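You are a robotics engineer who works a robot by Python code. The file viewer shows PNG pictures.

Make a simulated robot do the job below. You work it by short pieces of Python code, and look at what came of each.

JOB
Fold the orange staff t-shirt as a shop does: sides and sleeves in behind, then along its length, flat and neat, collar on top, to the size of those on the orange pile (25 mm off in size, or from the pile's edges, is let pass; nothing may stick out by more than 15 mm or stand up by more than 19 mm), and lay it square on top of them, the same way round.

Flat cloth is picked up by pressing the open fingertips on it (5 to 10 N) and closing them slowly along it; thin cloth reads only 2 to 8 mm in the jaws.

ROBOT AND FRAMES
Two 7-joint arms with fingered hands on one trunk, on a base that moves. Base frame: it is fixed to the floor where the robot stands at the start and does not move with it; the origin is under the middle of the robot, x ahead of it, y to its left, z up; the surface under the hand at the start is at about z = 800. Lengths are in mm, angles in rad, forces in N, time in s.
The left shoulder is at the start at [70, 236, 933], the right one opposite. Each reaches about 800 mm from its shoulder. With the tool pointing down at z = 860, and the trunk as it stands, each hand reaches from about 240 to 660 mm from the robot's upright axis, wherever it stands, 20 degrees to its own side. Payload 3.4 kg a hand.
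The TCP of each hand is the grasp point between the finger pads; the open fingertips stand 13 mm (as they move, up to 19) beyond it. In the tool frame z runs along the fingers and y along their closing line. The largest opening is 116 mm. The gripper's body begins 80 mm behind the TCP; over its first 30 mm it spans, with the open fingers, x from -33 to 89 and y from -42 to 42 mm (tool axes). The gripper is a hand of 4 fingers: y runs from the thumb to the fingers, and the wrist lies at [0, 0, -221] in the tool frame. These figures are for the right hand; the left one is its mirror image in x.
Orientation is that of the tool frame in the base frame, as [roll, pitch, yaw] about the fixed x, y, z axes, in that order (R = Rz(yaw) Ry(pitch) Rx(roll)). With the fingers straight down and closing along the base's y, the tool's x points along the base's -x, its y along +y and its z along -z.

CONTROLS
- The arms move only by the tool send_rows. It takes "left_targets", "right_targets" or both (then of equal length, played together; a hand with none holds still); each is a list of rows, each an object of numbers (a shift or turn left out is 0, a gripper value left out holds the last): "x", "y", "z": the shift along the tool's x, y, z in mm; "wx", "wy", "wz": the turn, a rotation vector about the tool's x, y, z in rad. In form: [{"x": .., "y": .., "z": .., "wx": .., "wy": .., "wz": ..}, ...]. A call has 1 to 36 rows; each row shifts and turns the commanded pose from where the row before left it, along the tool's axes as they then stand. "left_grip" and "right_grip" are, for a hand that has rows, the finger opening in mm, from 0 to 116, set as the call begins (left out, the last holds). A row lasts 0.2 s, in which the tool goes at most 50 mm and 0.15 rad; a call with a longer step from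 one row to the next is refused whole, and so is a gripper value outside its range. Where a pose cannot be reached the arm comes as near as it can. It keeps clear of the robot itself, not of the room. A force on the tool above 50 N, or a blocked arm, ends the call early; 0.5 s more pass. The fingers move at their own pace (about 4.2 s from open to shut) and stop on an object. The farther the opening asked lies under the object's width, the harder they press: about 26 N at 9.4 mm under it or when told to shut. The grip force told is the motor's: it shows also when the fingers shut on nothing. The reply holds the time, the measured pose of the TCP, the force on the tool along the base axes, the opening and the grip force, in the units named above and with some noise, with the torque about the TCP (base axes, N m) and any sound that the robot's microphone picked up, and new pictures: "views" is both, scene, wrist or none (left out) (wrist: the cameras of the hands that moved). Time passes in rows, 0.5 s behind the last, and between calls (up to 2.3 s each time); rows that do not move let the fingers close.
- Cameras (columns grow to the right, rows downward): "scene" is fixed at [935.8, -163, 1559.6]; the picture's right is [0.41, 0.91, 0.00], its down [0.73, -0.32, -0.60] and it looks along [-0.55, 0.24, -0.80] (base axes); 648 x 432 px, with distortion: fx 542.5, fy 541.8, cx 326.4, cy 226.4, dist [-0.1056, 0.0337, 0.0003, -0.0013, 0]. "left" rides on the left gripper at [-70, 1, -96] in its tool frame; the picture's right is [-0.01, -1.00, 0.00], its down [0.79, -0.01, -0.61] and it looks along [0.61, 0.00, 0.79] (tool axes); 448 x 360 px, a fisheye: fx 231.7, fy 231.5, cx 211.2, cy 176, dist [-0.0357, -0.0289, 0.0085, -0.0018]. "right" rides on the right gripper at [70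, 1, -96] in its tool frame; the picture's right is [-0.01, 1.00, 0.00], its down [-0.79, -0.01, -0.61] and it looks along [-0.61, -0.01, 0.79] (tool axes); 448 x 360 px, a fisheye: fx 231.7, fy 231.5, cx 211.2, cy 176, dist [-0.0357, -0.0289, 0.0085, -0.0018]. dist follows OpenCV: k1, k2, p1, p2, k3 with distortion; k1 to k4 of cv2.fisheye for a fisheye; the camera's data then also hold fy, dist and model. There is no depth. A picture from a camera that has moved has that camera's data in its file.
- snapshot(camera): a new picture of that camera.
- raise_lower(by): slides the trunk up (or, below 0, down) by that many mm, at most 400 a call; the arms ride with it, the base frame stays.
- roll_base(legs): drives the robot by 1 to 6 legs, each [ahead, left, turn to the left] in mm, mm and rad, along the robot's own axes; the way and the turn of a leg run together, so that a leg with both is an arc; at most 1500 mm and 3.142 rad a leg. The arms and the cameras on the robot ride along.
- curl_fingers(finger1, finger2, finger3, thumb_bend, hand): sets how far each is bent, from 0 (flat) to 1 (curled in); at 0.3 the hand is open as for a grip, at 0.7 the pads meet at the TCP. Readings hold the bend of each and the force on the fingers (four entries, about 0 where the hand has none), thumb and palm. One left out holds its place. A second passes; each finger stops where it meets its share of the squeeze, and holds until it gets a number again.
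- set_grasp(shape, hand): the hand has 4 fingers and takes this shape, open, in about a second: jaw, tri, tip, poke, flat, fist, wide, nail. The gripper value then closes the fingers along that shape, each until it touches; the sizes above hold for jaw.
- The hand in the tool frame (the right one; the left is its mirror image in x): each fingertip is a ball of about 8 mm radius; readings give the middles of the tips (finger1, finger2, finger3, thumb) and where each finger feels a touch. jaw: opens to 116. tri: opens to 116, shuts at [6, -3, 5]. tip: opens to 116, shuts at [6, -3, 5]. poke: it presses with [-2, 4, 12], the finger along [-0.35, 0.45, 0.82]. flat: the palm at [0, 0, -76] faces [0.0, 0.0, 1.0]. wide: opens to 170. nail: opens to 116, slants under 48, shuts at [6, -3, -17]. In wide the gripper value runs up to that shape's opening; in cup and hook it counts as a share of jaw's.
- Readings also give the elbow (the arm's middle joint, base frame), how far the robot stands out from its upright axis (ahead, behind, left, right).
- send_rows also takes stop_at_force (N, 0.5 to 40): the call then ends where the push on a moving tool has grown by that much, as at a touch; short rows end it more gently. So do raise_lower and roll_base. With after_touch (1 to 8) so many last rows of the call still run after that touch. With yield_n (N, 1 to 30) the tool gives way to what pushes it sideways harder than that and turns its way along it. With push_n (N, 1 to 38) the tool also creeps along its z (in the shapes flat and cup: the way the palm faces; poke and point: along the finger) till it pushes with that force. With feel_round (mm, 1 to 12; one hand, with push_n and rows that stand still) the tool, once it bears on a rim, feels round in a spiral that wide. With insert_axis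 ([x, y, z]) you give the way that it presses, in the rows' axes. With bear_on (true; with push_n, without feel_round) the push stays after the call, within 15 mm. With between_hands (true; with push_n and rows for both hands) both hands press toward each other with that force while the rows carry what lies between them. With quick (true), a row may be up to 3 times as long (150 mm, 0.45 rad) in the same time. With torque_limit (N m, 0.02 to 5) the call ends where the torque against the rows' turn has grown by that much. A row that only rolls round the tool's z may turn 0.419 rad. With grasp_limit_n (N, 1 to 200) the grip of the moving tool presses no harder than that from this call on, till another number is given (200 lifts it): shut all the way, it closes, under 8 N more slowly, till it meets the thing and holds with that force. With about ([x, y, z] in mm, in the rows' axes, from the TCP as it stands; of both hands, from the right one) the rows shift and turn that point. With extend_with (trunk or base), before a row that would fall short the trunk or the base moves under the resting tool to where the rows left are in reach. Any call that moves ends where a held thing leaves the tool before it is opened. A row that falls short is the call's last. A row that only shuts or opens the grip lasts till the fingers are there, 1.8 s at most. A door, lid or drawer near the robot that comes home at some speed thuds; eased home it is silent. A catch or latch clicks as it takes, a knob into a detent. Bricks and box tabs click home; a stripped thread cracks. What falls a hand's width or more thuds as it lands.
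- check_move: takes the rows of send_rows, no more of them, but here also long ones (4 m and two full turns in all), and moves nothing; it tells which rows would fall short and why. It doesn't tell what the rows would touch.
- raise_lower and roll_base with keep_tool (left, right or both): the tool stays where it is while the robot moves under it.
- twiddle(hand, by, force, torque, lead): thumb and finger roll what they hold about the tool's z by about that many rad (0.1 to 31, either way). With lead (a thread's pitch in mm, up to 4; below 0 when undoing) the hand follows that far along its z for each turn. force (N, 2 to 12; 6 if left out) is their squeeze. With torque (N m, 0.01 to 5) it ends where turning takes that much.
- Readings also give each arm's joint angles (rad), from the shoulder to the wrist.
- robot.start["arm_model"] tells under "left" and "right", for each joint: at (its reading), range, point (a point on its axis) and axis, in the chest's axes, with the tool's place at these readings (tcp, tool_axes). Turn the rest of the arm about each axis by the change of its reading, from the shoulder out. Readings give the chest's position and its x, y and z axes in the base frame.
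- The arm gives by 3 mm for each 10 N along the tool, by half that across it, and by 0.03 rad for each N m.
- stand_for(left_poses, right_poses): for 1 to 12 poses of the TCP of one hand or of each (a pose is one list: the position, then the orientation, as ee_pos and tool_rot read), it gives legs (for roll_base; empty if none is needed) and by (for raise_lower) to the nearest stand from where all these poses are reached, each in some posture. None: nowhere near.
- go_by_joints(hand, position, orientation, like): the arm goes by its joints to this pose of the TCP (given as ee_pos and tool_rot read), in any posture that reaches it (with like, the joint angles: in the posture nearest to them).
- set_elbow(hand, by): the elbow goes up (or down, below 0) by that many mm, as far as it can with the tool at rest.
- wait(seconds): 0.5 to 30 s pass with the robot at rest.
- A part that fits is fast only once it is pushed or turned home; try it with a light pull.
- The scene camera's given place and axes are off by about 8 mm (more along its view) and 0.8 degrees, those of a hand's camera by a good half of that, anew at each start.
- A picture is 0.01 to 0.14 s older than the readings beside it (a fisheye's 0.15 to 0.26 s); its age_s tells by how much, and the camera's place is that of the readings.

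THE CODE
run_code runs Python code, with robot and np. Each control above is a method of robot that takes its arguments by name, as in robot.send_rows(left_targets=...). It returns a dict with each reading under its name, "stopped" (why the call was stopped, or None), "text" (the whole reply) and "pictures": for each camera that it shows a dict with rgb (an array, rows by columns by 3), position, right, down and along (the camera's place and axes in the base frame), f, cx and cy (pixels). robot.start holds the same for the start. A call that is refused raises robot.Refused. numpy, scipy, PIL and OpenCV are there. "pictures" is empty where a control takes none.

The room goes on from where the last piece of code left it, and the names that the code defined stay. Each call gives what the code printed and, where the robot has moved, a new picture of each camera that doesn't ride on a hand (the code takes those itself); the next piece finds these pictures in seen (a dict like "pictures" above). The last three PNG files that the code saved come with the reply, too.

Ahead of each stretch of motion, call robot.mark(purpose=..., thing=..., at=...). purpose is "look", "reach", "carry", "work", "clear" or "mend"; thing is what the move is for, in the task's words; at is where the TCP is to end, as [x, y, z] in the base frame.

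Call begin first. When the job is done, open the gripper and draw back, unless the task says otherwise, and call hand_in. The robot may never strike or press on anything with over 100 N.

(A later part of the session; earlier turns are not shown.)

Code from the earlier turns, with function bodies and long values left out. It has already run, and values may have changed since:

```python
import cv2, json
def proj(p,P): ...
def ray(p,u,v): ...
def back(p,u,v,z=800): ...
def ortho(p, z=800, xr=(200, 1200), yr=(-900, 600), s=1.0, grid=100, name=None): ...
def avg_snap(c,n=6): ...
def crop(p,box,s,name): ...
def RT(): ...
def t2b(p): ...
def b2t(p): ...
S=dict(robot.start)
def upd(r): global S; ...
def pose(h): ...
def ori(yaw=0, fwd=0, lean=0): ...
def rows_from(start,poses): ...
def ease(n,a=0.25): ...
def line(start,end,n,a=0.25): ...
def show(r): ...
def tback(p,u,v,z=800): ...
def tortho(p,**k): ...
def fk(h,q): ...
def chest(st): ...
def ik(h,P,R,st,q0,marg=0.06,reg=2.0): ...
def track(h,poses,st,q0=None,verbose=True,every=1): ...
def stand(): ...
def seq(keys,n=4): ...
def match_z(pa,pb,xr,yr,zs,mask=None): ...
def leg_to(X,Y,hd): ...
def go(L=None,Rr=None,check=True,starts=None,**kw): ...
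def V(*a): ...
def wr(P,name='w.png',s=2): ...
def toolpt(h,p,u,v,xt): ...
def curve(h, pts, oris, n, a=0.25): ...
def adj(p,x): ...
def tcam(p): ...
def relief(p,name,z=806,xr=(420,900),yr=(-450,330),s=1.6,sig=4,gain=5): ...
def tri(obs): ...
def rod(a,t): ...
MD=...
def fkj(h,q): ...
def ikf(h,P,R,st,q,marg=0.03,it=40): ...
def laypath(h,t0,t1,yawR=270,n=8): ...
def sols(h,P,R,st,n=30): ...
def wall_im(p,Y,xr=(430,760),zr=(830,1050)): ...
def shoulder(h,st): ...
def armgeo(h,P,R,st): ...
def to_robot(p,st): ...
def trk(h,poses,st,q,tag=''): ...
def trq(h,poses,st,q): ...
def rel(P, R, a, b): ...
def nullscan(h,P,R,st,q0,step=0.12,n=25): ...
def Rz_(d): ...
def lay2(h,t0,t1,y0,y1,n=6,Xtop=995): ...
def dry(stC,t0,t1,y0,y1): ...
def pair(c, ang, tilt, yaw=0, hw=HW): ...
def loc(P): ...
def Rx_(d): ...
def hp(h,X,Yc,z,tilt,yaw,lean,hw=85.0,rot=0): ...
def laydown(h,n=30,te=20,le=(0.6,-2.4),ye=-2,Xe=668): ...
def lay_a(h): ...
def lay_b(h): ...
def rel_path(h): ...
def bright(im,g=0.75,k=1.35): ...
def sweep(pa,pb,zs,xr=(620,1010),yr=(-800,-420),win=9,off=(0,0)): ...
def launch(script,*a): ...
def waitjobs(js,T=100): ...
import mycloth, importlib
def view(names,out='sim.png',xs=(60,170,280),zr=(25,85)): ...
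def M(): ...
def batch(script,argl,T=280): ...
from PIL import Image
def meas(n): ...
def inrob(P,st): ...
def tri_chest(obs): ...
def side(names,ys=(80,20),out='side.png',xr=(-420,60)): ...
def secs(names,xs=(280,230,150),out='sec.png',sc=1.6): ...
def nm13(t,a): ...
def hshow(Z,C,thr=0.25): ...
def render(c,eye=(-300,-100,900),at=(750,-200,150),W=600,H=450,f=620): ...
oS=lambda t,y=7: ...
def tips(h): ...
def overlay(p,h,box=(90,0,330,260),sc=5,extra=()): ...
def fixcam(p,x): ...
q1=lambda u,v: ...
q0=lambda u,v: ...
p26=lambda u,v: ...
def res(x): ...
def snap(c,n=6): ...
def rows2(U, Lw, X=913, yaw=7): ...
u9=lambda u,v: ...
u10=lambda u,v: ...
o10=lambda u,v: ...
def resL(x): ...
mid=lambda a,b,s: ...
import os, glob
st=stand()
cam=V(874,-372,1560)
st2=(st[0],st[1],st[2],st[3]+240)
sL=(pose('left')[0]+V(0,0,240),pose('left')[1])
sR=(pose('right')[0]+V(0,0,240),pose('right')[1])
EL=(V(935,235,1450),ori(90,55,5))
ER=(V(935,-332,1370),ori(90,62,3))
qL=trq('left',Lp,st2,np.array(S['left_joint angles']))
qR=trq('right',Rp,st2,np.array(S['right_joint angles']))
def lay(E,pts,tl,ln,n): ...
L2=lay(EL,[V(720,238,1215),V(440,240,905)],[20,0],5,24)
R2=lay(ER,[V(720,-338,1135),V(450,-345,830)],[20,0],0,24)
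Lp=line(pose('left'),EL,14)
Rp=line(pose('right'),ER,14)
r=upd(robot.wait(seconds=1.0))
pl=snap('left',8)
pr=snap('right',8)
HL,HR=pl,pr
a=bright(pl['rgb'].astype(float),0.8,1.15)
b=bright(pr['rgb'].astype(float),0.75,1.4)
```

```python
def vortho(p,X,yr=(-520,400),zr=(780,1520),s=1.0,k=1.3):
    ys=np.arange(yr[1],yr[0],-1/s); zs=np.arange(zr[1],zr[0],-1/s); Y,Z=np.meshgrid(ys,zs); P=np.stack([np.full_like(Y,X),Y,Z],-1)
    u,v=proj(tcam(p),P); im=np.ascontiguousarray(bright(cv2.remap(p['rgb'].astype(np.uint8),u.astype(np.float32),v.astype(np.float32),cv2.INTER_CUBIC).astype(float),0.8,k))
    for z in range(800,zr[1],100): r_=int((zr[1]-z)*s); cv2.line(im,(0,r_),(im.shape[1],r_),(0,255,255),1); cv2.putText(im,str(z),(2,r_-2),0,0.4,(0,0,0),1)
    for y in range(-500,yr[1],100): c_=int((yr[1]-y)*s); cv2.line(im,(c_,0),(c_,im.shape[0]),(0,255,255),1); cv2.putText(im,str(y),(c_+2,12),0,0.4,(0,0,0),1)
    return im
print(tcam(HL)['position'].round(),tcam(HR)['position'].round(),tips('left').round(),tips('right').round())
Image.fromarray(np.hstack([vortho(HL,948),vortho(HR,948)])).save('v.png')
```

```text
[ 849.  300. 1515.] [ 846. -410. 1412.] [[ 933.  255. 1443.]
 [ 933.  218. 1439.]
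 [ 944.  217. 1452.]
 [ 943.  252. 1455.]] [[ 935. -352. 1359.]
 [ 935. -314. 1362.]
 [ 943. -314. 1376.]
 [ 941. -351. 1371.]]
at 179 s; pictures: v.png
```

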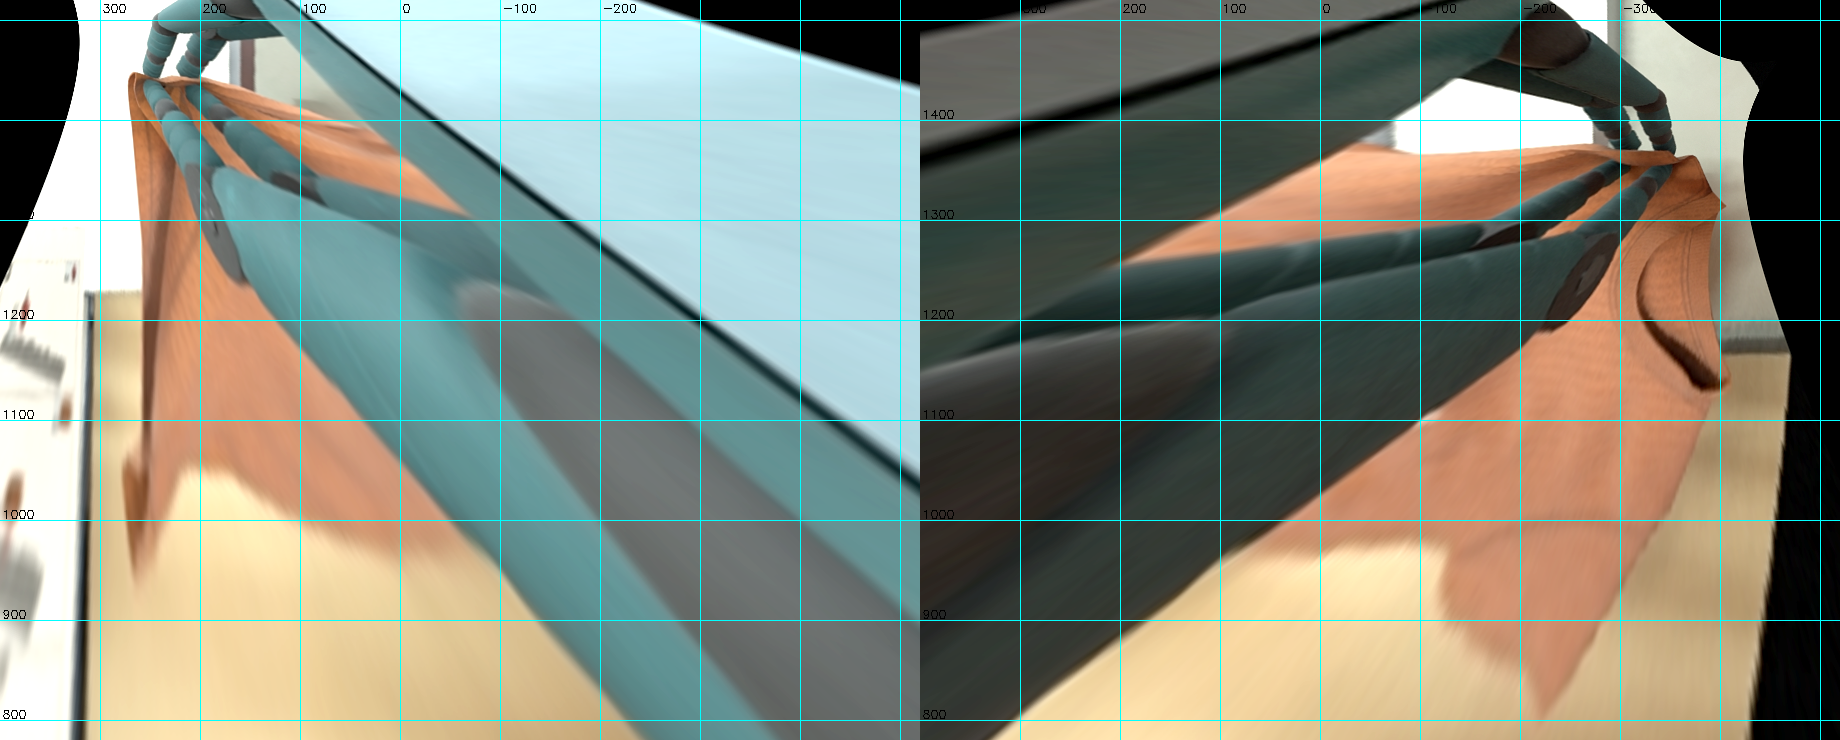

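```python
open('job17.py','w').write('''
import sys,time
from mycloth import *
# X measured from the wanted crease, Y = u, z above the table
tag=sys.argv[1];plan=sys.argv[2];n=tag+'_'+plan
K=pickle.load(open('plan_'+plan+'.pk','rb'))
def RH(tilt,lean,yaw): return (Ro.from_euler('z',yaw,degrees=True)*Ro.from_euler('x',lean,degrees=True)*Ro.from_euler('y',-tilt,degrees=True)).as_matrix()
def run(c,K):
    for (T,b,wb),(_,a,wa) in zip(K[1:],K[:-1]):
        a=np.array(a,float);b=np.array(b,float);wa=np.array(wa,float);wb=np.array(wb,float);hold=[k for k in(0,1) if wb[k]==0]
        def P(t): return a+(b-a)*(0.7*t+0.3*smooth(t))
        def f(t):
            p=P(t);return np.concatenate([c.g[k][0] for k in hold]),np.vstack([p[k,:3]+c.g[k][1]@RH(*p[k,3:]).T for k in hold])
        def caps(t):
            p=P(t);w=wa+(wb-wa)*t;F=[fingers(p[k,:3],RH(*p[k,3:]),w[k]+4) for k in(0,1)];return np.vstack([x[0] for x in F]),np.vstack([x[1] for x in F])
        c.caps=caps;c.run(T,f if hold else None)
pn=tag+'_hang'
if not os.path.exists(pn+'.pk'):
    ell,st,kc,t,mu={'p':(12,1.5,.15,4,.55),'q':(11,2.5,.5,4,.7),'r':(14,1,.3,4,.6)}[tag]
    c=Cloth(ell=ell,h=12,t=t,dt=6e-4,mu=mu);c.stiff(st);c.kc=kc;v,u=c.U.T;c.cfr=np.zeros((c.N,3))
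    al=np.arctan2(95,594);d=(v-160)*np.cos(al)-(u-72)*np.sin(al);s=(v-160)*np.sin(al)+(u-72)*np.cos(al);r=3.
    a=np.clip((d+np.pi*r/2)/r,0,np.pi);dn=-r+r*np.sin(a)-np.maximum(abs(d)-np.pi*r/2,0)
    c.x=np.c_[500-r*np.cos(a),72+s*np.cos(al)-dn*np.sin(al),575+s*np.sin(al)+dn*np.cos(al)]
    PR=np.array([500,72,575-14.]);PL=np.array([500,666,575+95-18.]);R=RH(0,np.degrees(al),0)
    iR=np.where((abs(s)<26)&(abs(d)<19))[0];iL=np.where((abs(u-666)<26)&(v>232))[0]
    c.g=[(iL,(c.x[iL]-PL)@R),(iR,(c.x[iR]-PR)@R)]
    K0=[(0,[(*PL,0,9,0),(*PR,0,9,0)],(0,0)),(0.5,[(500,660,645,20,7,0),(500,72,561,20,7,0)],(0,0)),(0.5,[(500,660,645,20,7,0),(500,72,561,20,7,0)],(0,0)),
        (0.6,[(470,660,615,20,7,0),(470,72,531,20,7,0)],(0,0)),(1.8,[(240,660,364,20,7,0),(240,72,280,20,7,0)],(0,0)),(0.5,[(240,660,364,20,7,0),(240,72,280,20,7,0)],(0,0))]
    run(c,K0);save(c,pn)
c=load(pn);v,u=c.U.T
m=(abs(v+200)<30)&(u>300);X0=np.mean(c.x[m,0]+v[m]-134);c.x[:,0]-=X0
m=(abs(v+200)<30);Y0=np.mean(c.x[m,1]-u[m]);c.x[:,1]-=Y0
K=[(0,[(240-X0,660-Y0,364,20,7,0),(240-X0,72-Y0,280,20,7,0)],(0,0))]+K
k=[i for i,e in enumerate(K) if e[2][1]>0][0]
run(c,K[:k]);save(c,n+'_h');run(c,K[k-1:]);c.caps=None;c.run(0.6);save(c,n)
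x=c.x;print(n,'X0',X0.round(),Y0.round(),'crease',[int(x[abs(x[:,1]-y)<10,0].min()-2) for y in(50,100,170,250,350,450,550,680)],'tip',x[np.argmax(v)].round(),'hmax',x[:,2].max().round(),flush=True)
''')
import pickle
def plan(n,K): pickle.dump(K,open(f'plan_{n}.pk','wb'))
def diag(h,sl,z=None,lean=None):
    # right hand over a diagonal contact line through the hem crease
    al=np.arcsin(np.clip((h-26)/594,0,1)); d=h+sl
    return (-26+d*np.cos(al),72+d*np.sin(al),h-8 if z is None else z,25,-np.degrees(al)*0.9 if lean is None else lean,np.degrees(al)*0.6)
LF=(104,664,20,-30,0,0)
def mk(sl,zend=28,xend=30,te=25):
    return [(1.5,[(5,664,110,0,0,10),diag(260,0)],(0,0)),(0.7,[(70,664,85,-20,0,5),diag(260,sl*.6)],(0,0)),(0.6,[LF,diag(250,sl)],(0,0)),
        (0.7,[LF,diag(170,sl)],(0,0)),(0.7,[LF,diag(90,sl*.9)],(0,0)),(0.7,[LF,(xend,74,zend,te,0,-4)],(0,0)),(0.3,[LF,(xend,74,zend,te,0,-4)],(0,0)),
        (0.8,[(125,664,22,-30,0,0),(xend,74,zend+4,te,0,-4)],(46,46)),(0.5,[(135,664,100,-30,0,0),(xend,74,110,te,0,-4)],(46,46))]
for k in mk(60): print(k[0],np.round(k[1]).tolist(),np.linalg.norm(np.subtract(k[1][0][:3],k[1][1][:3])).round())
plan('A',mk(60))
js=batch('job17.py',[('p','A'),('q','A')]); waitjobs(js,100)
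```

```text
1.5 [[5.0, 664.0, 110.0, 0.0, 0.0, 10.0], [213.0, 174.0, 252.0, 25.0, -21.0, 14.0]] 551.0
0.7 [[70.0, 664.0, 85.0, -20.0, 0.0, 5.0], [246.0, 189.0, 252.0, 25.0, -21.0, 14.0]] 534.0
0.6 [[104.0, 664.0, 20.0, -30.0, 0.0, 0.0], [261.0, 189.0, 242.0, 25.0, -20.0, 13.0]] 547.0
0.7 [[104.0, 664.0, 20.0, -30.0, 0.0, 0.0], [197.0, 128.0, 162.0, 25.0, -13.0, 8.0]] 562.0
0.7 [[104.0, 664.0, 20.0, -30.0, 0.0, 0.0], [117.0, 88.0, 82.0, 25.0, -6.0, 4.0]] 580.0
0.7 [[104, 664, 20, -30, 0, 0], [30, 74, 28, 25, 0, -4]] 595.0
0.3 [[104, 664, 20, -30, 0, 0], [30, 74, 28, 25, 0, -4]] 595.0
0.8 [[125, 664, 22, -30, 0, 0], [30, 74, 32, 25, 0, -4]] 598.0
0.5 [[135, 664, 100, -30, 0, 0], [30, 74, 110, 25, 0, -4]] 599.0
b0.txt 0
p_A X0 -4.0 -8.0 crease [7, 9, 16, 23, 29, 29, 25, 10] tip [239. 148.   6.] hmax 23.0

b1.txt 0
q_A X0 -3.0 -8.0 crease [8, 7, 18, 43, 41, 45, 50, 67] tip [235. 151.   6.] hmax 37.0
at 179 s; pictures: none, as the robot has not moved
```

```python
M()
def lview(names,out='sim.png',ys=(72,170,300,450,600,680),sc=0.75):
    cols=[]
    for n in names:
        c=mycloth.load(n); Hm=c.hmap(-60,540,-40,740); g=np.clip(Hm/40,0,1); im=cv2.applyColorMap((g*255).astype(np.uint8),cv2.COLORMAP_TURBO)[...,::-1].copy(); im[Hm==0]=0
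        cv2.line(im,(0,270),(390,270),(255,255,255),1); im=cv2.resize(im,(520,400),interpolation=cv2.INTER_NEAREST); cv2.putText(im,n,(3,12),0,0.45,(255,255,255),1); ims=[im]
        for Y in ys:
            s_=np.full((90,520,3),255,np.uint8); P=c.x[c.T]; d=P[:,:,1]-Y; cv2.line(s_,(60,0),(60,90),(200,200,200),1)
            for t in np.where((d.min(1)<0)&(d.max(1)>0))[0]:
                pts=[P[t,i]+(P[t,j]-P[t,i])*d[t,i]/(d[t,i]-d[t,j]) for i,j in[(0,1),(1,2),(2,0)] if d[t,i]*d[t,j]<0]
                if len(pts)==2: cv2.line(s_,*[(int(1.6*p[0]+60),int(88-1.6*p[2])) for p in pts],(0,0,0) if c.Uc[t,0]<134 else (220,0,0),1,cv2.LINE_AA)
            cv2.putText(s_,str(Y),(3,12),0,0.45,(0,0,0),1); ims.append(s_)
        cols.append(np.vstack(ims))
    Image.fromarray(np.hstack(cols)).save(out)
lview(['p_A_h','p_A','q_A'])
```

```text
at 179 s; pictures: sim.png
```

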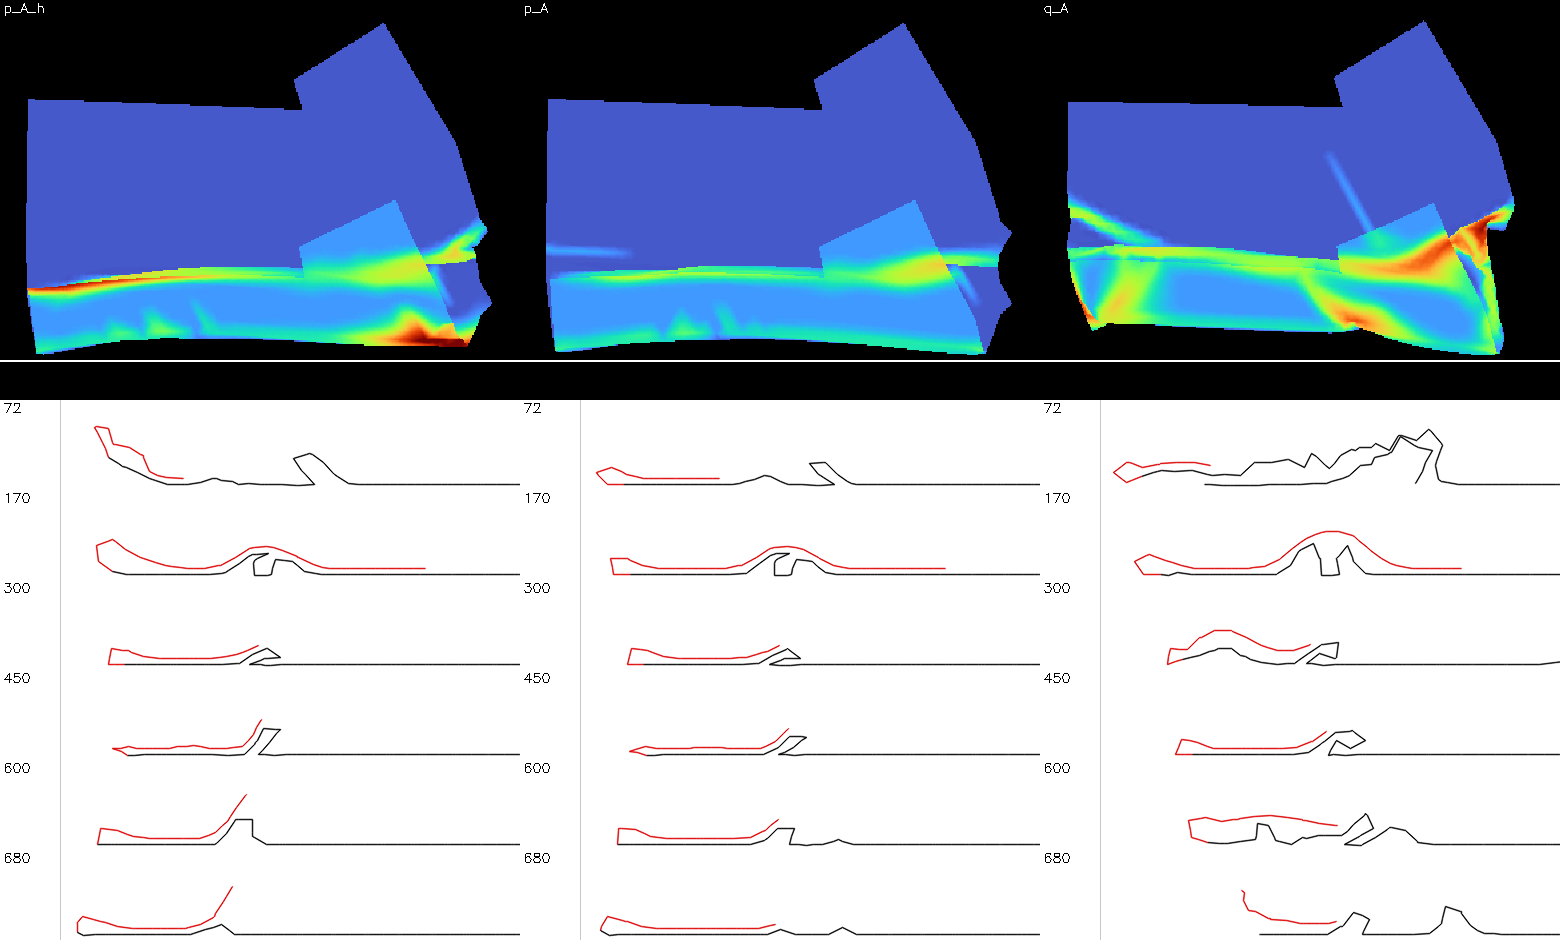

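```python
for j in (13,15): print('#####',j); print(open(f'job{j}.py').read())
print(sorted(glob.glob('*.png'))); print(os.cpu_count())
```

```text
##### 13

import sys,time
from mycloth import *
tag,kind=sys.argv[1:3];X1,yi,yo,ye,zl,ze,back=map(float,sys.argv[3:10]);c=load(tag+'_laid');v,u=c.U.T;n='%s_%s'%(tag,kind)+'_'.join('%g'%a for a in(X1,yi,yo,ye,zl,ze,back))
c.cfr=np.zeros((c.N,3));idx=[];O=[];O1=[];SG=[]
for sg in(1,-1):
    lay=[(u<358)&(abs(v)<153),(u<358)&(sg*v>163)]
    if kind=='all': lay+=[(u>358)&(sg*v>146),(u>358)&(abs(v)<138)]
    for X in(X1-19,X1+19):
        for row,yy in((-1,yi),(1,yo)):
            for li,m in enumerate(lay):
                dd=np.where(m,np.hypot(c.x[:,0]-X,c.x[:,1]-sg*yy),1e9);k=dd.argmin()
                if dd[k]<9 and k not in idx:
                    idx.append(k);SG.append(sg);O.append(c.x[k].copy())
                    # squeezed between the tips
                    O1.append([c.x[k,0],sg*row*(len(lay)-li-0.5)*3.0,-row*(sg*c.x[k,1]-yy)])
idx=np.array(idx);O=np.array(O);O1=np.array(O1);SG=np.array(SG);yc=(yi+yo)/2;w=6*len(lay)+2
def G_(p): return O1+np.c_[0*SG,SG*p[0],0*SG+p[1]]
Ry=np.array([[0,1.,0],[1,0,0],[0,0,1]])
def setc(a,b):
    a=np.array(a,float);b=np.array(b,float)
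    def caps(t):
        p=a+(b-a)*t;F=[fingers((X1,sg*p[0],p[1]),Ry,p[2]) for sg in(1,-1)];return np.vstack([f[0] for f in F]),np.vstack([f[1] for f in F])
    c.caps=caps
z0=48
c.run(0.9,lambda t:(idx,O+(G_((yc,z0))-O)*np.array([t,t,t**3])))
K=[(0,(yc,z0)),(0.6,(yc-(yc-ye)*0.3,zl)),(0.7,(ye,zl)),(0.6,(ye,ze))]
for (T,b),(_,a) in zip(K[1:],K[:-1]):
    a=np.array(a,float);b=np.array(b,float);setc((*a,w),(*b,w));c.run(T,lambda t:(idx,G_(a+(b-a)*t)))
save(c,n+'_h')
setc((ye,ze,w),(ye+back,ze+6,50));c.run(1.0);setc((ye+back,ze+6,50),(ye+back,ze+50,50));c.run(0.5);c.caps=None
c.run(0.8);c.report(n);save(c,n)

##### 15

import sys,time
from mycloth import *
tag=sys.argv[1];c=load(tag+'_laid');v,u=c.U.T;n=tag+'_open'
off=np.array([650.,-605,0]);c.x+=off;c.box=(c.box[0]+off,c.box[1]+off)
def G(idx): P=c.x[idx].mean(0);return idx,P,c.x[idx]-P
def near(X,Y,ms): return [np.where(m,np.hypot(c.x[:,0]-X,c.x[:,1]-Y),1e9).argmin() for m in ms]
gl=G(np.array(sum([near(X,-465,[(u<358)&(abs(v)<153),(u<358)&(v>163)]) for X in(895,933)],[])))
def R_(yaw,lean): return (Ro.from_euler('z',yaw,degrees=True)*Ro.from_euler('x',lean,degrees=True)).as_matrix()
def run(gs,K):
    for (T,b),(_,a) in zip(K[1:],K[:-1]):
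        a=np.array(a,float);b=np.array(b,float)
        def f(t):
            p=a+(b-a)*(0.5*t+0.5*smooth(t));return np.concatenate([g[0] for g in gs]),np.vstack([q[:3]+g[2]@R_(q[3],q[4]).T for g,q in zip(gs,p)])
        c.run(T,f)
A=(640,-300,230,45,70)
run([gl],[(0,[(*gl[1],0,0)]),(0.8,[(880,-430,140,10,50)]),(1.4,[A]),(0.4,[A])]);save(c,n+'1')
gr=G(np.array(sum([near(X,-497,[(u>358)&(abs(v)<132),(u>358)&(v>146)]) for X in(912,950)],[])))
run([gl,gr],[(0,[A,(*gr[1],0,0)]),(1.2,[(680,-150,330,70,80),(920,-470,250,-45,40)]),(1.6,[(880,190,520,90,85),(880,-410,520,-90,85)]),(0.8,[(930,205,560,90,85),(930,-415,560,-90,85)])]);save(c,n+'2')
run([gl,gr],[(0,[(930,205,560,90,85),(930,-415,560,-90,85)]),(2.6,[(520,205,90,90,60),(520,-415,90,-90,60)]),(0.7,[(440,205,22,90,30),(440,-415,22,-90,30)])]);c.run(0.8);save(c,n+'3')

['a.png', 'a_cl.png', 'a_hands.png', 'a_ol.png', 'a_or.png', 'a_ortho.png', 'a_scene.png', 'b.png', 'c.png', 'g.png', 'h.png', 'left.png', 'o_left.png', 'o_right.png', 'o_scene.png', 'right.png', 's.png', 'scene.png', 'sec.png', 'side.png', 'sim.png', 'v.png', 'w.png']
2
at 179 s; pictures: none, as the robot has not moved
```

```python
open('job18.py','w').write('''
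import sys,time
from mycloth import *
tag=sys.argv[1];ops=pickle.load(open('plan_'+sys.argv[2]+'.pk','rb'))
def RH(tilt,lean,yaw): return (Ro.from_euler('z',yaw,degrees=True)*Ro.from_euler('x',lean,degrees=True)*Ro.from_euler('y',-tilt,degrees=True)).as_matrix()
def mv(c,T,b,wb,lin=0.7,sq=None):
    a=c.P.copy();b=np.array([a[k] if b[k] is None else b[k] for k in(0,1)],float);wa=c.w.copy();wb=np.array(wb,float)
    for k in(0,1):
        if wb[k]>0: c.g[k]=None
    hold=[k for k in(0,1) if c.g[k] is not None]
    def P(t): return a+(b-a)*(lin*t+(1-lin)*smooth(t))
    def f(t):
        p=P(t);return np.concatenate([c.g[k][0] for k in hold]),np.vstack([p[k,:3]+(c.g[k][1] if not(sq and k in sq) else c.g[k][1]+(sq[k]-c.g[k][1])*t)@RH(*p[k,3:]).T for k in hold])
    def caps(t):
        p=P(t);w=wa+(wb-wa)*t;F=[fingers(p[k,:3],RH(*p[k,3:]),w[k]+6) for k in(0,1)];return np.vstack([x[0] for x in F]),np.vstack([x[1] for x in F])
    c.caps=None if sq else caps;c.run(T,f if hold else None);c.P=b;c.w=wb
def near(c,v,u): return np.hypot(c.U[:,0]-v,c.U[:,1]-u).argmin()
def where(c,v,u):
    k=np.argsort(np.hypot(c.U[:,0]-v,c.U[:,1]-u))[:7];A=np.c_[c.U[k]-(v,u),np.ones(7)];return np.linalg.lstsq(A,c.x[k],rcond=None)[0][2]
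for op in ops:
    if op[0]=='hang':
        c=load(tag+'_hang');c.x+=(op[1],-415,801);c.box=(np.array([403.,-770,700]),np.array([1091.,307,795]));c.P=np.array([(240+op[1],245,1165,20,7,0),(240+op[1],-343,1081,20,7,0)],float);c.w=np.zeros(2)
    elif op[0]=='load': c=load(tag+'_'+op[1])
    elif op[0]=='save':
        save(c,tag+'_'+op[1]);print(tag,op[1],[where(c,*m)[:2].round().astype(int).tolist() for m in[(370,172),(240,680),(70,12),(-70,12),(0,680),(-240,680),(-370,172)]],flush=True)
    elif op[0]=='mv': mv(c,*op[1:])
    elif op[0]=='shift':
        c.x+=op[1];c.P[:,:3]+=op[1]
    elif op[0]=='pinch':
        sq={};b=[None,None];w=c.w.copy()
        for k,(v,u,yaw,side) in op[1].items():
            P=where(c,v,u);P[2]=max(P[2]+9,812);R=RH(0,0,yaw);o=(c.x-P)@R;idx=[]
            m=(abs(abs(o[:,0])-28)<0.62*c.h)&(abs(abs(o[:,1])-19)<0.62*c.h)&(o[:,2]>-25);idx=np.where(m)[0];c.g[k]=(idx,o[idx].copy())
            mm=(abs(o[:,0])<24)&(abs(o[:,1])<60);c.v[mm,2]+=150*np.cos(o[mm,0]/24*np.pi/2)
            e=o[idx].copy();s_=np.sign(e[:,0]);dd=28-abs(e[:,0]);e[:,0]=s_*(4+np.maximum(-dd,0));e[:,2]+=np.maximum(dd,0)+2;sq[k]=e
            c.P[k]=(*P,0,0,yaw);b[k]=(*(P+R[:,0]*side*24),0,0,yaw);w[k]=0
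        mv(c,0.6,b,w,1.0,sq)
        for k in sq:
            o=(c.x-c.P[k,:3])@RH(*c.P[k,3:]);m=(abs(o[:,0])<9)&(abs(abs(o[:,1])-19)<9)&(abs(o[:,2])<8);m[c.g[k][0]]=True;idx=np.where(m)[0];c.g[k]=(idx,o[idx])
''')
def tview(names,out='sim.png',xr=(340,1100),yr=(-480,340),sc=0.62):
    ims=[]
    for n in names:
        c=mycloth.load(n); c.x[:,2]=np.maximum(c.x[:,2]-801,0.1); Hm=c.hmap(xr[0],xr[1],yr[0],yr[1]); g=np.clip(Hm/40,0,1); im=cv2.applyColorMap((g*255).astype(np.uint8),cv2.COLORMAP_TURBO)[...,::-1].copy(); im[Hm==0]=0
        im=cv2.resize(im,None,fx=2*sc,fy=2*sc,interpolation=cv2.INTER_NEAREST)
        for X in range(400,xr[1],100): cv2.putText(im,str(X),(0,int((xr[1]-X)*sc)+4),0,0.35,(255,255,255),1)
        cv2.putText(im,n,(30,12),0,0.45,(255,255,255),1); ims.append(im)
    while len(ims)%3 and len(ims)>3: ims.append(ims[0]*0)
    Image.fromarray(np.vstack([np.hstack(ims[i:i+3]) for i in range(0,len(ims),3)])).save(out)
def rview(names,out='r.png',eye=(-300,-500,900),at=(700,-60,100)):
    ims=[]
    for n in names: c=mycloth.load(n); c.x[:,2]-=801; ims.append(render(c,eye,at,520,400,620))
    while len(ims)%3 and len(ims)>3: ims.append(ims[0]*0)
    Image.fromarray(np.vstack([np.hstack(ims[i:i+3]) for i in range(0,len(ims),3)])).save(out)
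UP=lambda X,Y:(X,Y,1000,0,0,0)
plan('N',[('hang',440),('mv',1.6,[(425,243,905,10,5,0),(425,-343,822,10,3,0)],(0,0),1.0),('mv',0.8,[(345,243,820,0,0,0),(425,-343,822,10,3,0)],(0,0)),('save','n1'),
   ('mv',0.7,[(345,243,822,0,0,0),(405,-343,828,10,3,0)],(46,46)),('mv',0.5,[UP(345,243),UP(400,-343)],(46,46)),('save','n2'),
   ('pinch',{0:(-205,665,0,0),1:(-333,177,-10,0)}),('save','n3'),
   ('mv',0.7,[(770,243,840,0,0,0),(780,-235,960,0,-12,0)],(0,0)),('mv',1.2,[(560,243,1050,0,-12,0),(560,-235,1175,0,-14,0)],(0,0),1.0),('save','n4'),
   ('mv',1.2,[(370,243,1230,0,-12,0),(370,-235,1355,0,-14,0)],(0,0)),('mv',0.8,[None,None],(0,0)),('save','n5'),
   ('mv',2.4,[(900,243,1000,-20,-12,0),(900,-235,1125,-20,-14,0)],(0,0)),('save','n6'),('mv',0.7,[(990,243,880,-20,-12,0),(990,-235,1005,-20,-14,0)],(0,0)),('save','n7')])
js=batch('job18.py',[('p','N'),('q','N')]); waitjobs(js,110)
```

```text
b0.txt 0
p n1 [[603, -216], [343, 258], [483, -404], [622, -407], [576, 262], [817, 255], [926, -257]]
p n2 [[600, -202], [379, 262], [482, -403], [622, -407], [575, 262], [816, 255], [926, -257]]
p n3 [[611, -195], [380, 267], [495, -397], [635, -402], [594, 260], [793, 255], [903, -254]]
p n4 [[541, -190], [381, 267], [495, -393], [586, -338], [545, 261], [571, 255], [569, -239]]
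p n5 [[349, -238], [351, 265], [417, -250], [419, -224], [362, 256], [381, 255], [379, -239]]
p n6 [[400, -201], [579, 289], [691, -273], [816, -266], [807, 265], [907, 254], [904, -239]]
p n7 [[408, -203], [584, 288], [698, -271], [837, -272], [824, 266], [998, 254], [994, -239]]

b1.txt 0
q n1 [[605, -217], [344, 257], [487, -405], [626, -408], [575, 262], [815, 256], [930, -258]]
q n2 [[604, -212], [371, 268], [486, -404], [626, -408], [575, 262], [815, 256], [930, -258]]
q n3 [[620, -210], [382, 272], [501, -401], [641, -406], [595, 262], [792, 256], [908, -255]]
q n4 [[544, -207], [385, 272], [499, -398], [594, -355], [545, 261], [571, 255], [568, -239]]
q n5 [[345, -236], [361, 269], [411, -257], [424, -229], [362, 258], [381, 255], [378, -239]]
q n6 [[398, -198], [580, 292], [684, -269], [810, -260], [807, 268], [907, 254], [904, -239]]
q n7 [[407, -200], [586, 292], [692, -266], [832, -259], [825, 269], [997, 254], [994, -239]]
at 179 s; pictures: none, as the robot has not moved
```

```python
tview(['p_n2','p_n3','p_n7','q_n2','q_n3','q_n7']); rview(['p_n4','p_n5','p_n6','q_n4','q_n5','q_n7'])
```

```text
at 179 s; pictures: sim.png, r.png
```

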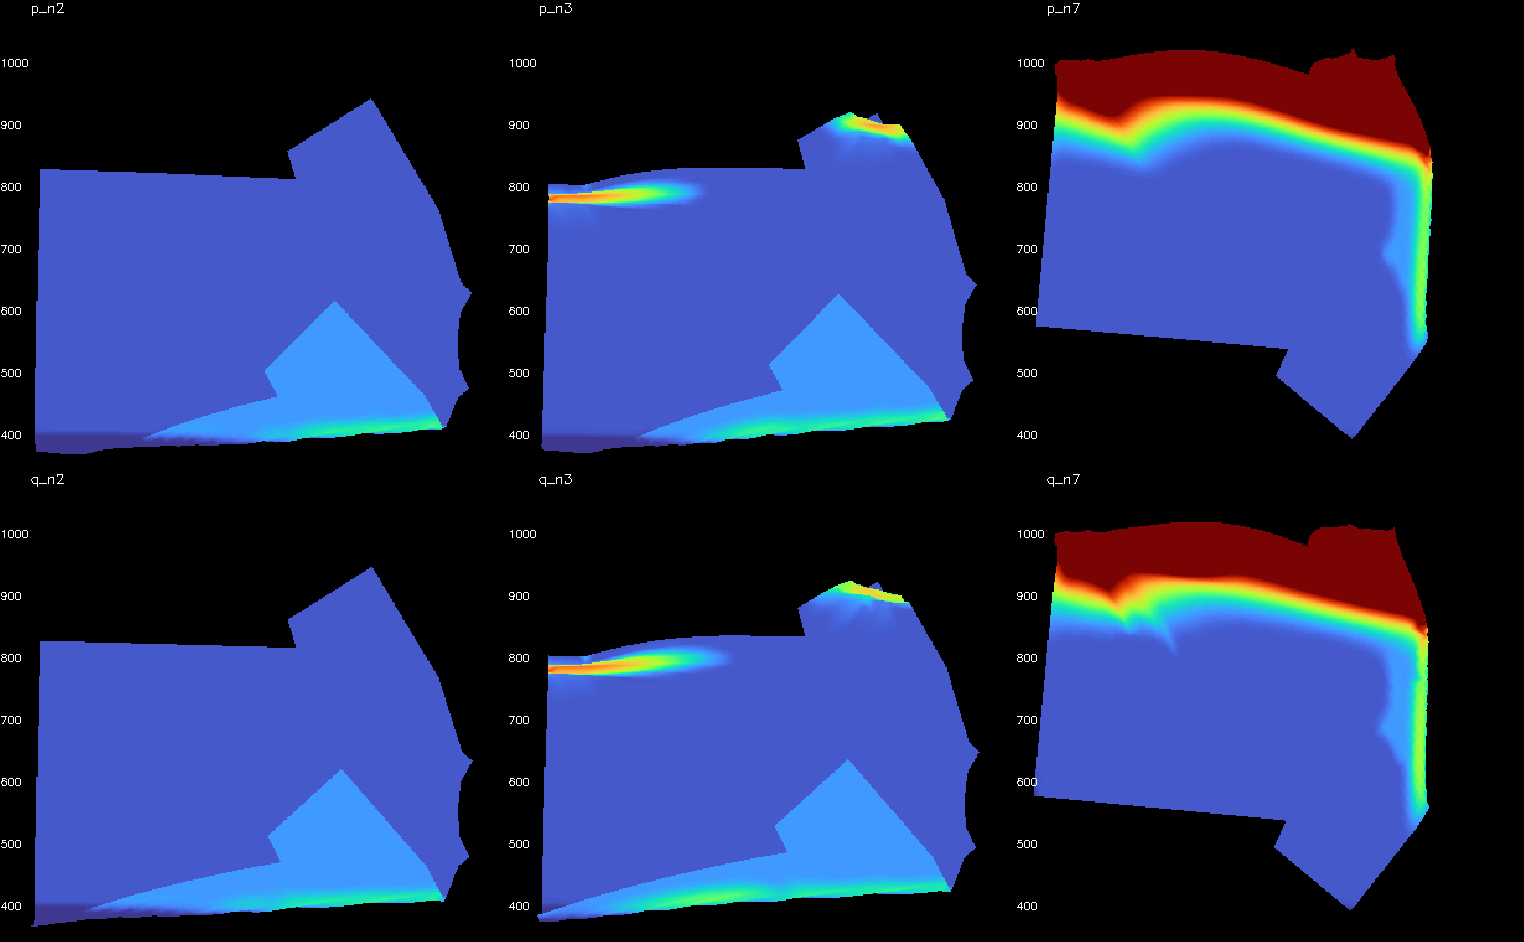

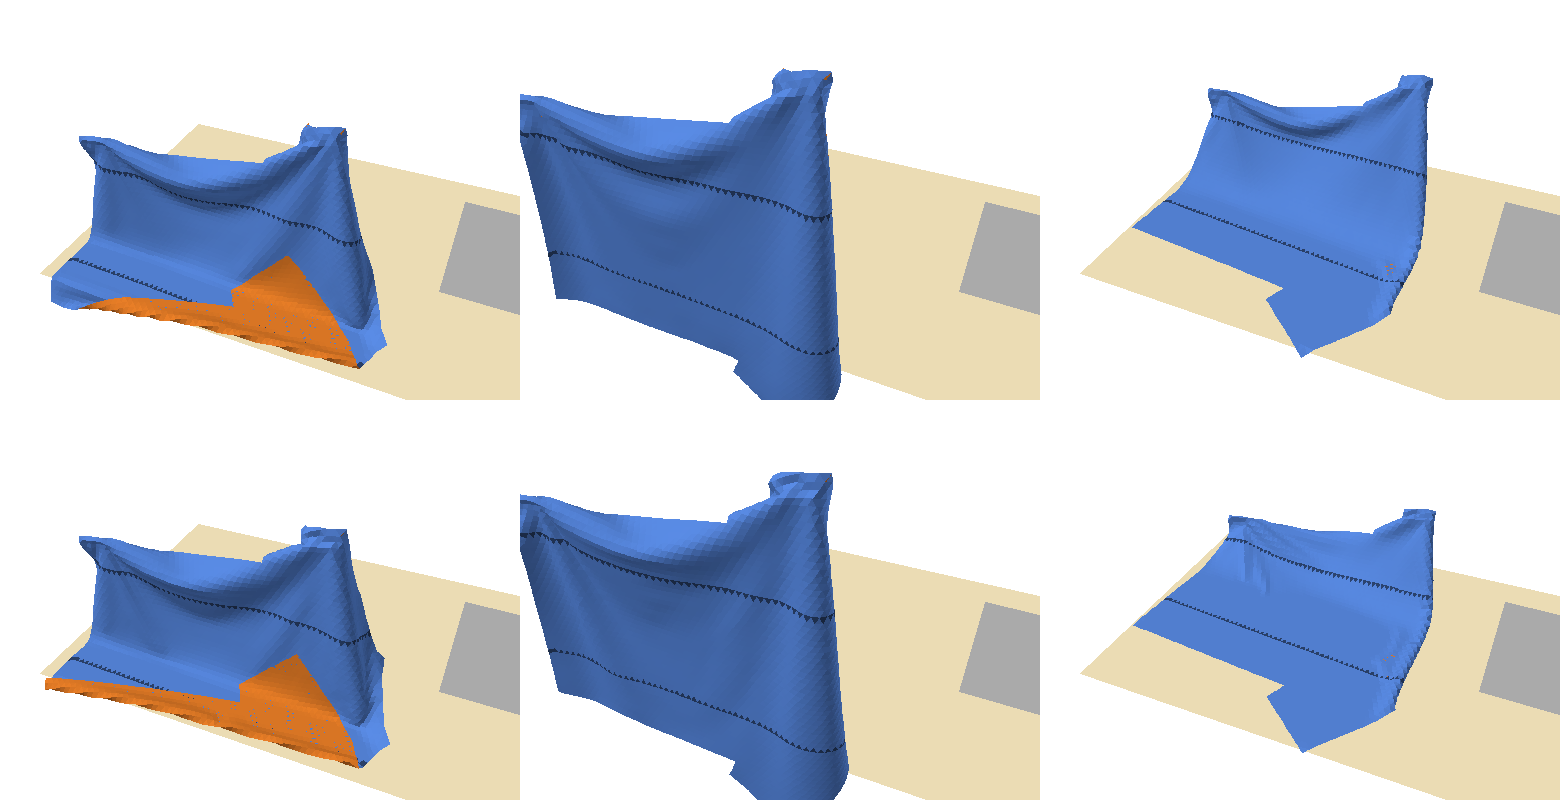

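```python
robot.mark(purpose='mend',thing='orange staff t-shirt',at=t2b([682,-343,1086]).round().tolist())
PL,RL=pose('left'); PR,RR_=pose('right')
Lp=curve('left',[PL,V(908,242,1420),V(800,243,1303),V(682,243,1171)],[RL,ori(90,50,6),ori(90,32,6),ori(90,16,6)],18,0.15)
Rp=curve('right',[PR,V(908,-341,1338),V(800,-343,1218),V(682,-343,1086)],[RR_,ori(90,56,4),ori(90,36,5),ori(90,18,5)],18,0.15)
print([int(np.linalg.norm(a[0]-b[0])) for a,b in zip(Lp,Rp)])
r=go(Lp,Rp)
P30={c:snap(c,4) for c in['scene','left','right']}; wr({k:{'rgb':v['rgb'].astype(np.uint8)} for k,v in P30.items()},'w.png',2)
Image.fromarray(P30['scene']['rgb'].astype(np.uint8)).resize((1296,864),Image.BICUBIC).save('s.png')
```

```text
[575, 582, 588, 589, 590, 590, 591, 591, 591, 591, 591, 592, 592, 592, 592, 592, 592, 592]
stopped: None t 183.2
left T [ 681.8  242.2 1171.4] z_t [ 0.28  0.1  -0.96] y_t [-0.96  0.02 -0.27] F [ 0.1 -1.4 -1.2] w 0.0 gf 26.6 elb [ 397.  429. 1422.] q [1.59, 1.197, -1.719, 2.054, -1.909, 1.347, 0.89]
right T [ 682.7 -340.3 1085.5] z_t [ 0.32  0.09 -0.94] y_t [-0.95  0.03 -0.32] F [ 0.   0.  -0.5] w 0.0 gf 25.6 elb [ 396. -537. 1423.] q [1.698, 1.218, -2.131, 1.988, -1.941, 0.871, 0.935]
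base T [206.7 -50.5] 0.3 chest z 1423.1 out [520.0, 260.0, 550.0, 560.0]
at 184 s; pictures: scene, w.png, s.png
```

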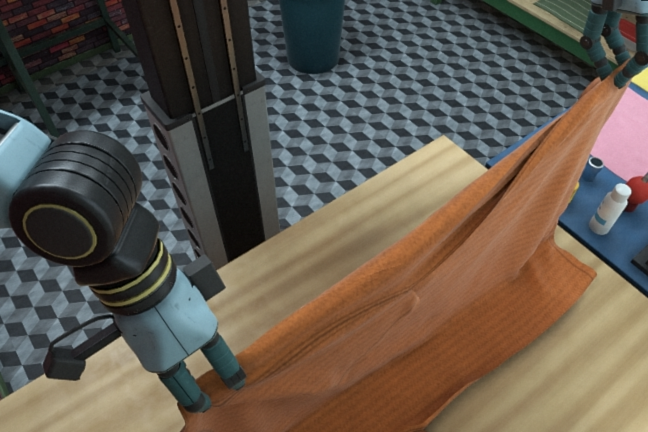

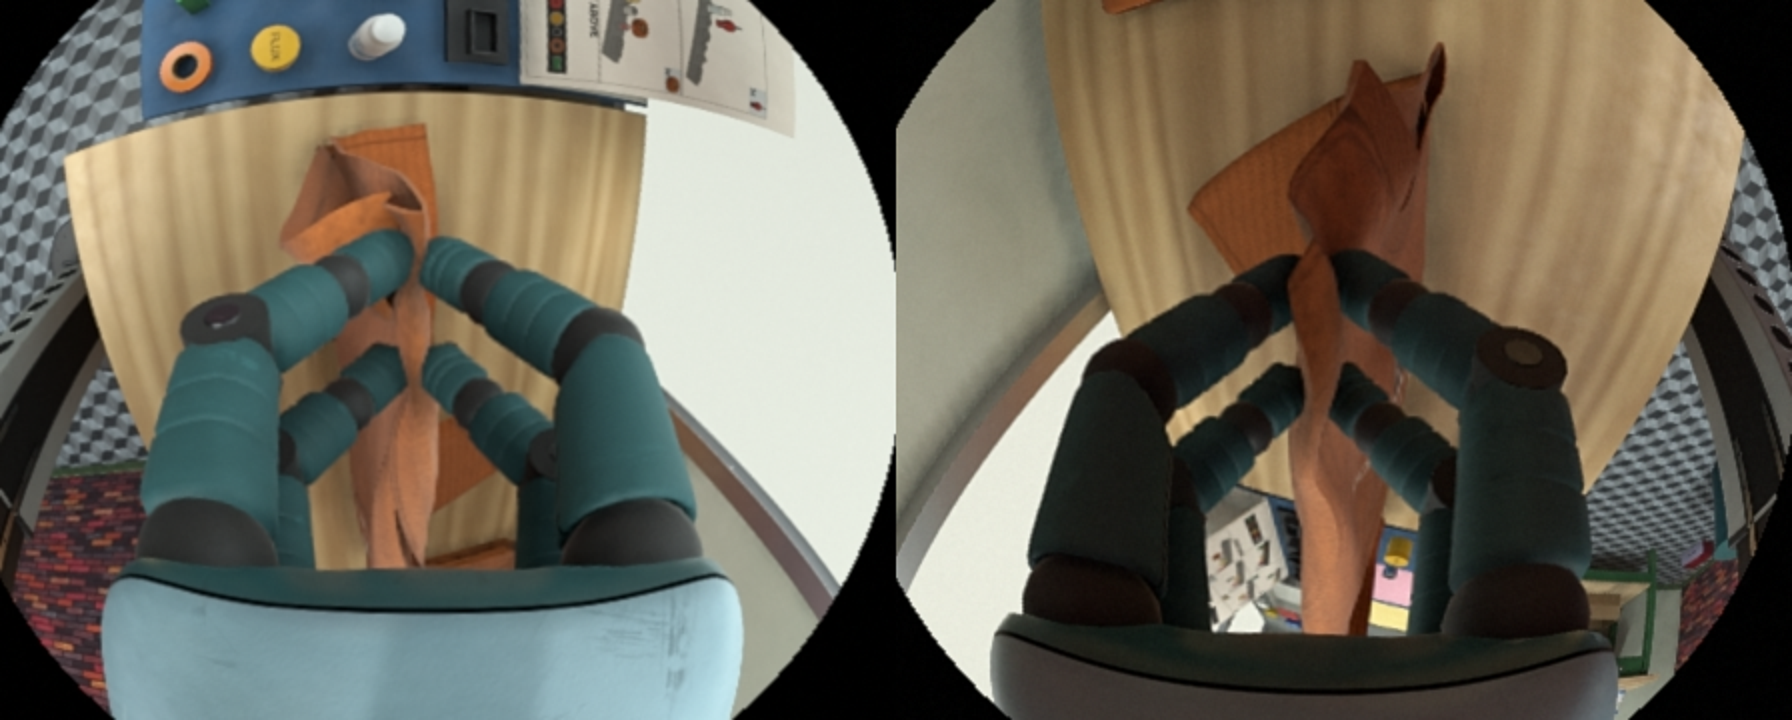

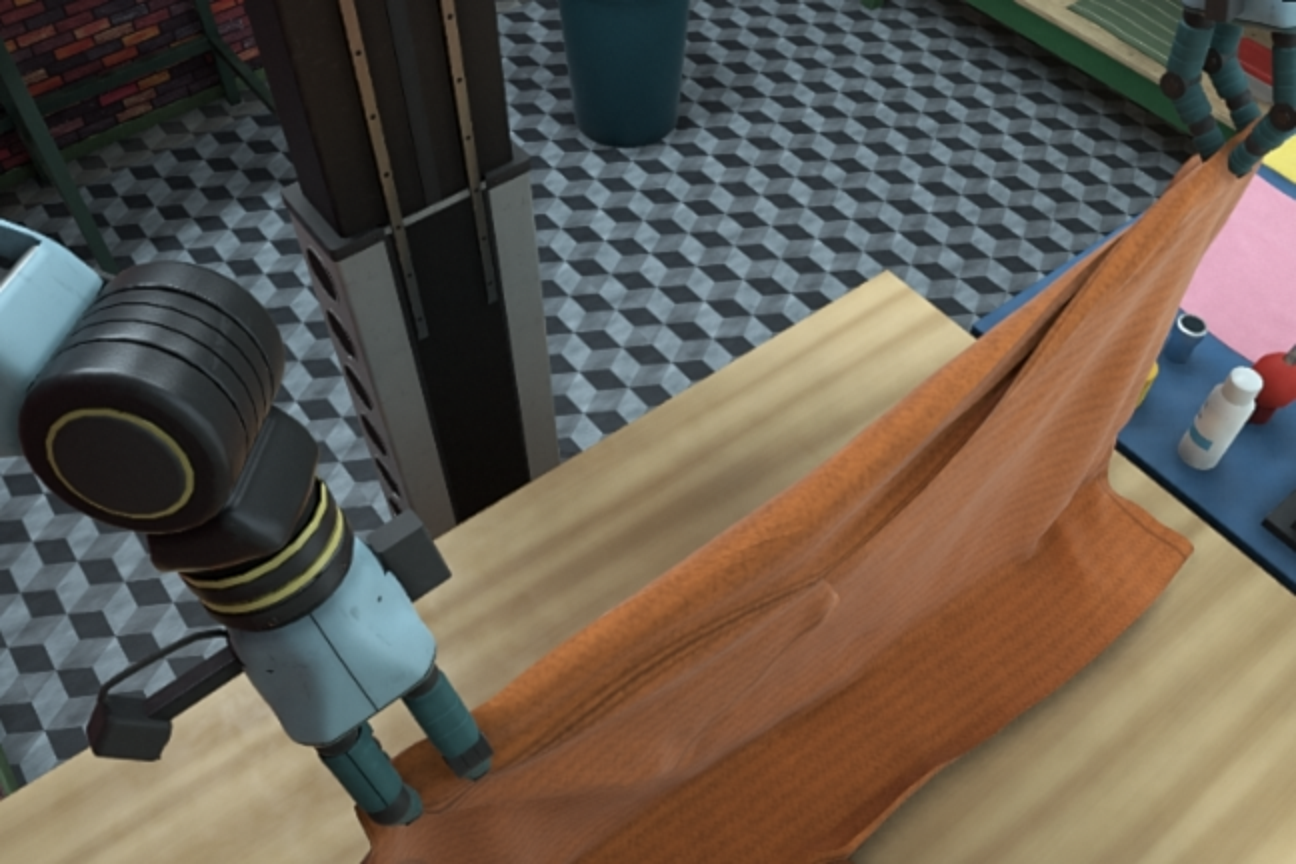

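```python
a=tortho(P30['scene'],z=804,xr=(550,1000),yr=(-500,350),s=1.1,grid=50); b=tortho(P30['left'],z=804,xr=(550,1000),yr=(-500,350),s=1.1,grid=50); c_=tortho(P30['right'],z=804,xr=(550,1000),yr=(-500,350),s=1.1,grid=50)
Image.fromarray(np.vstack([a,b,bright(c_.astype(float))]).astype(np.uint8)).save('a.png')
Image.fromarray(bright(P30['left']['rgb'].astype(float),0.85,1.1)[50:290,110:260]).resize((750,1200),Image.BICUBIC).save('b.png')
```

```text
at 184 s; pictures: a.png, b.png
```

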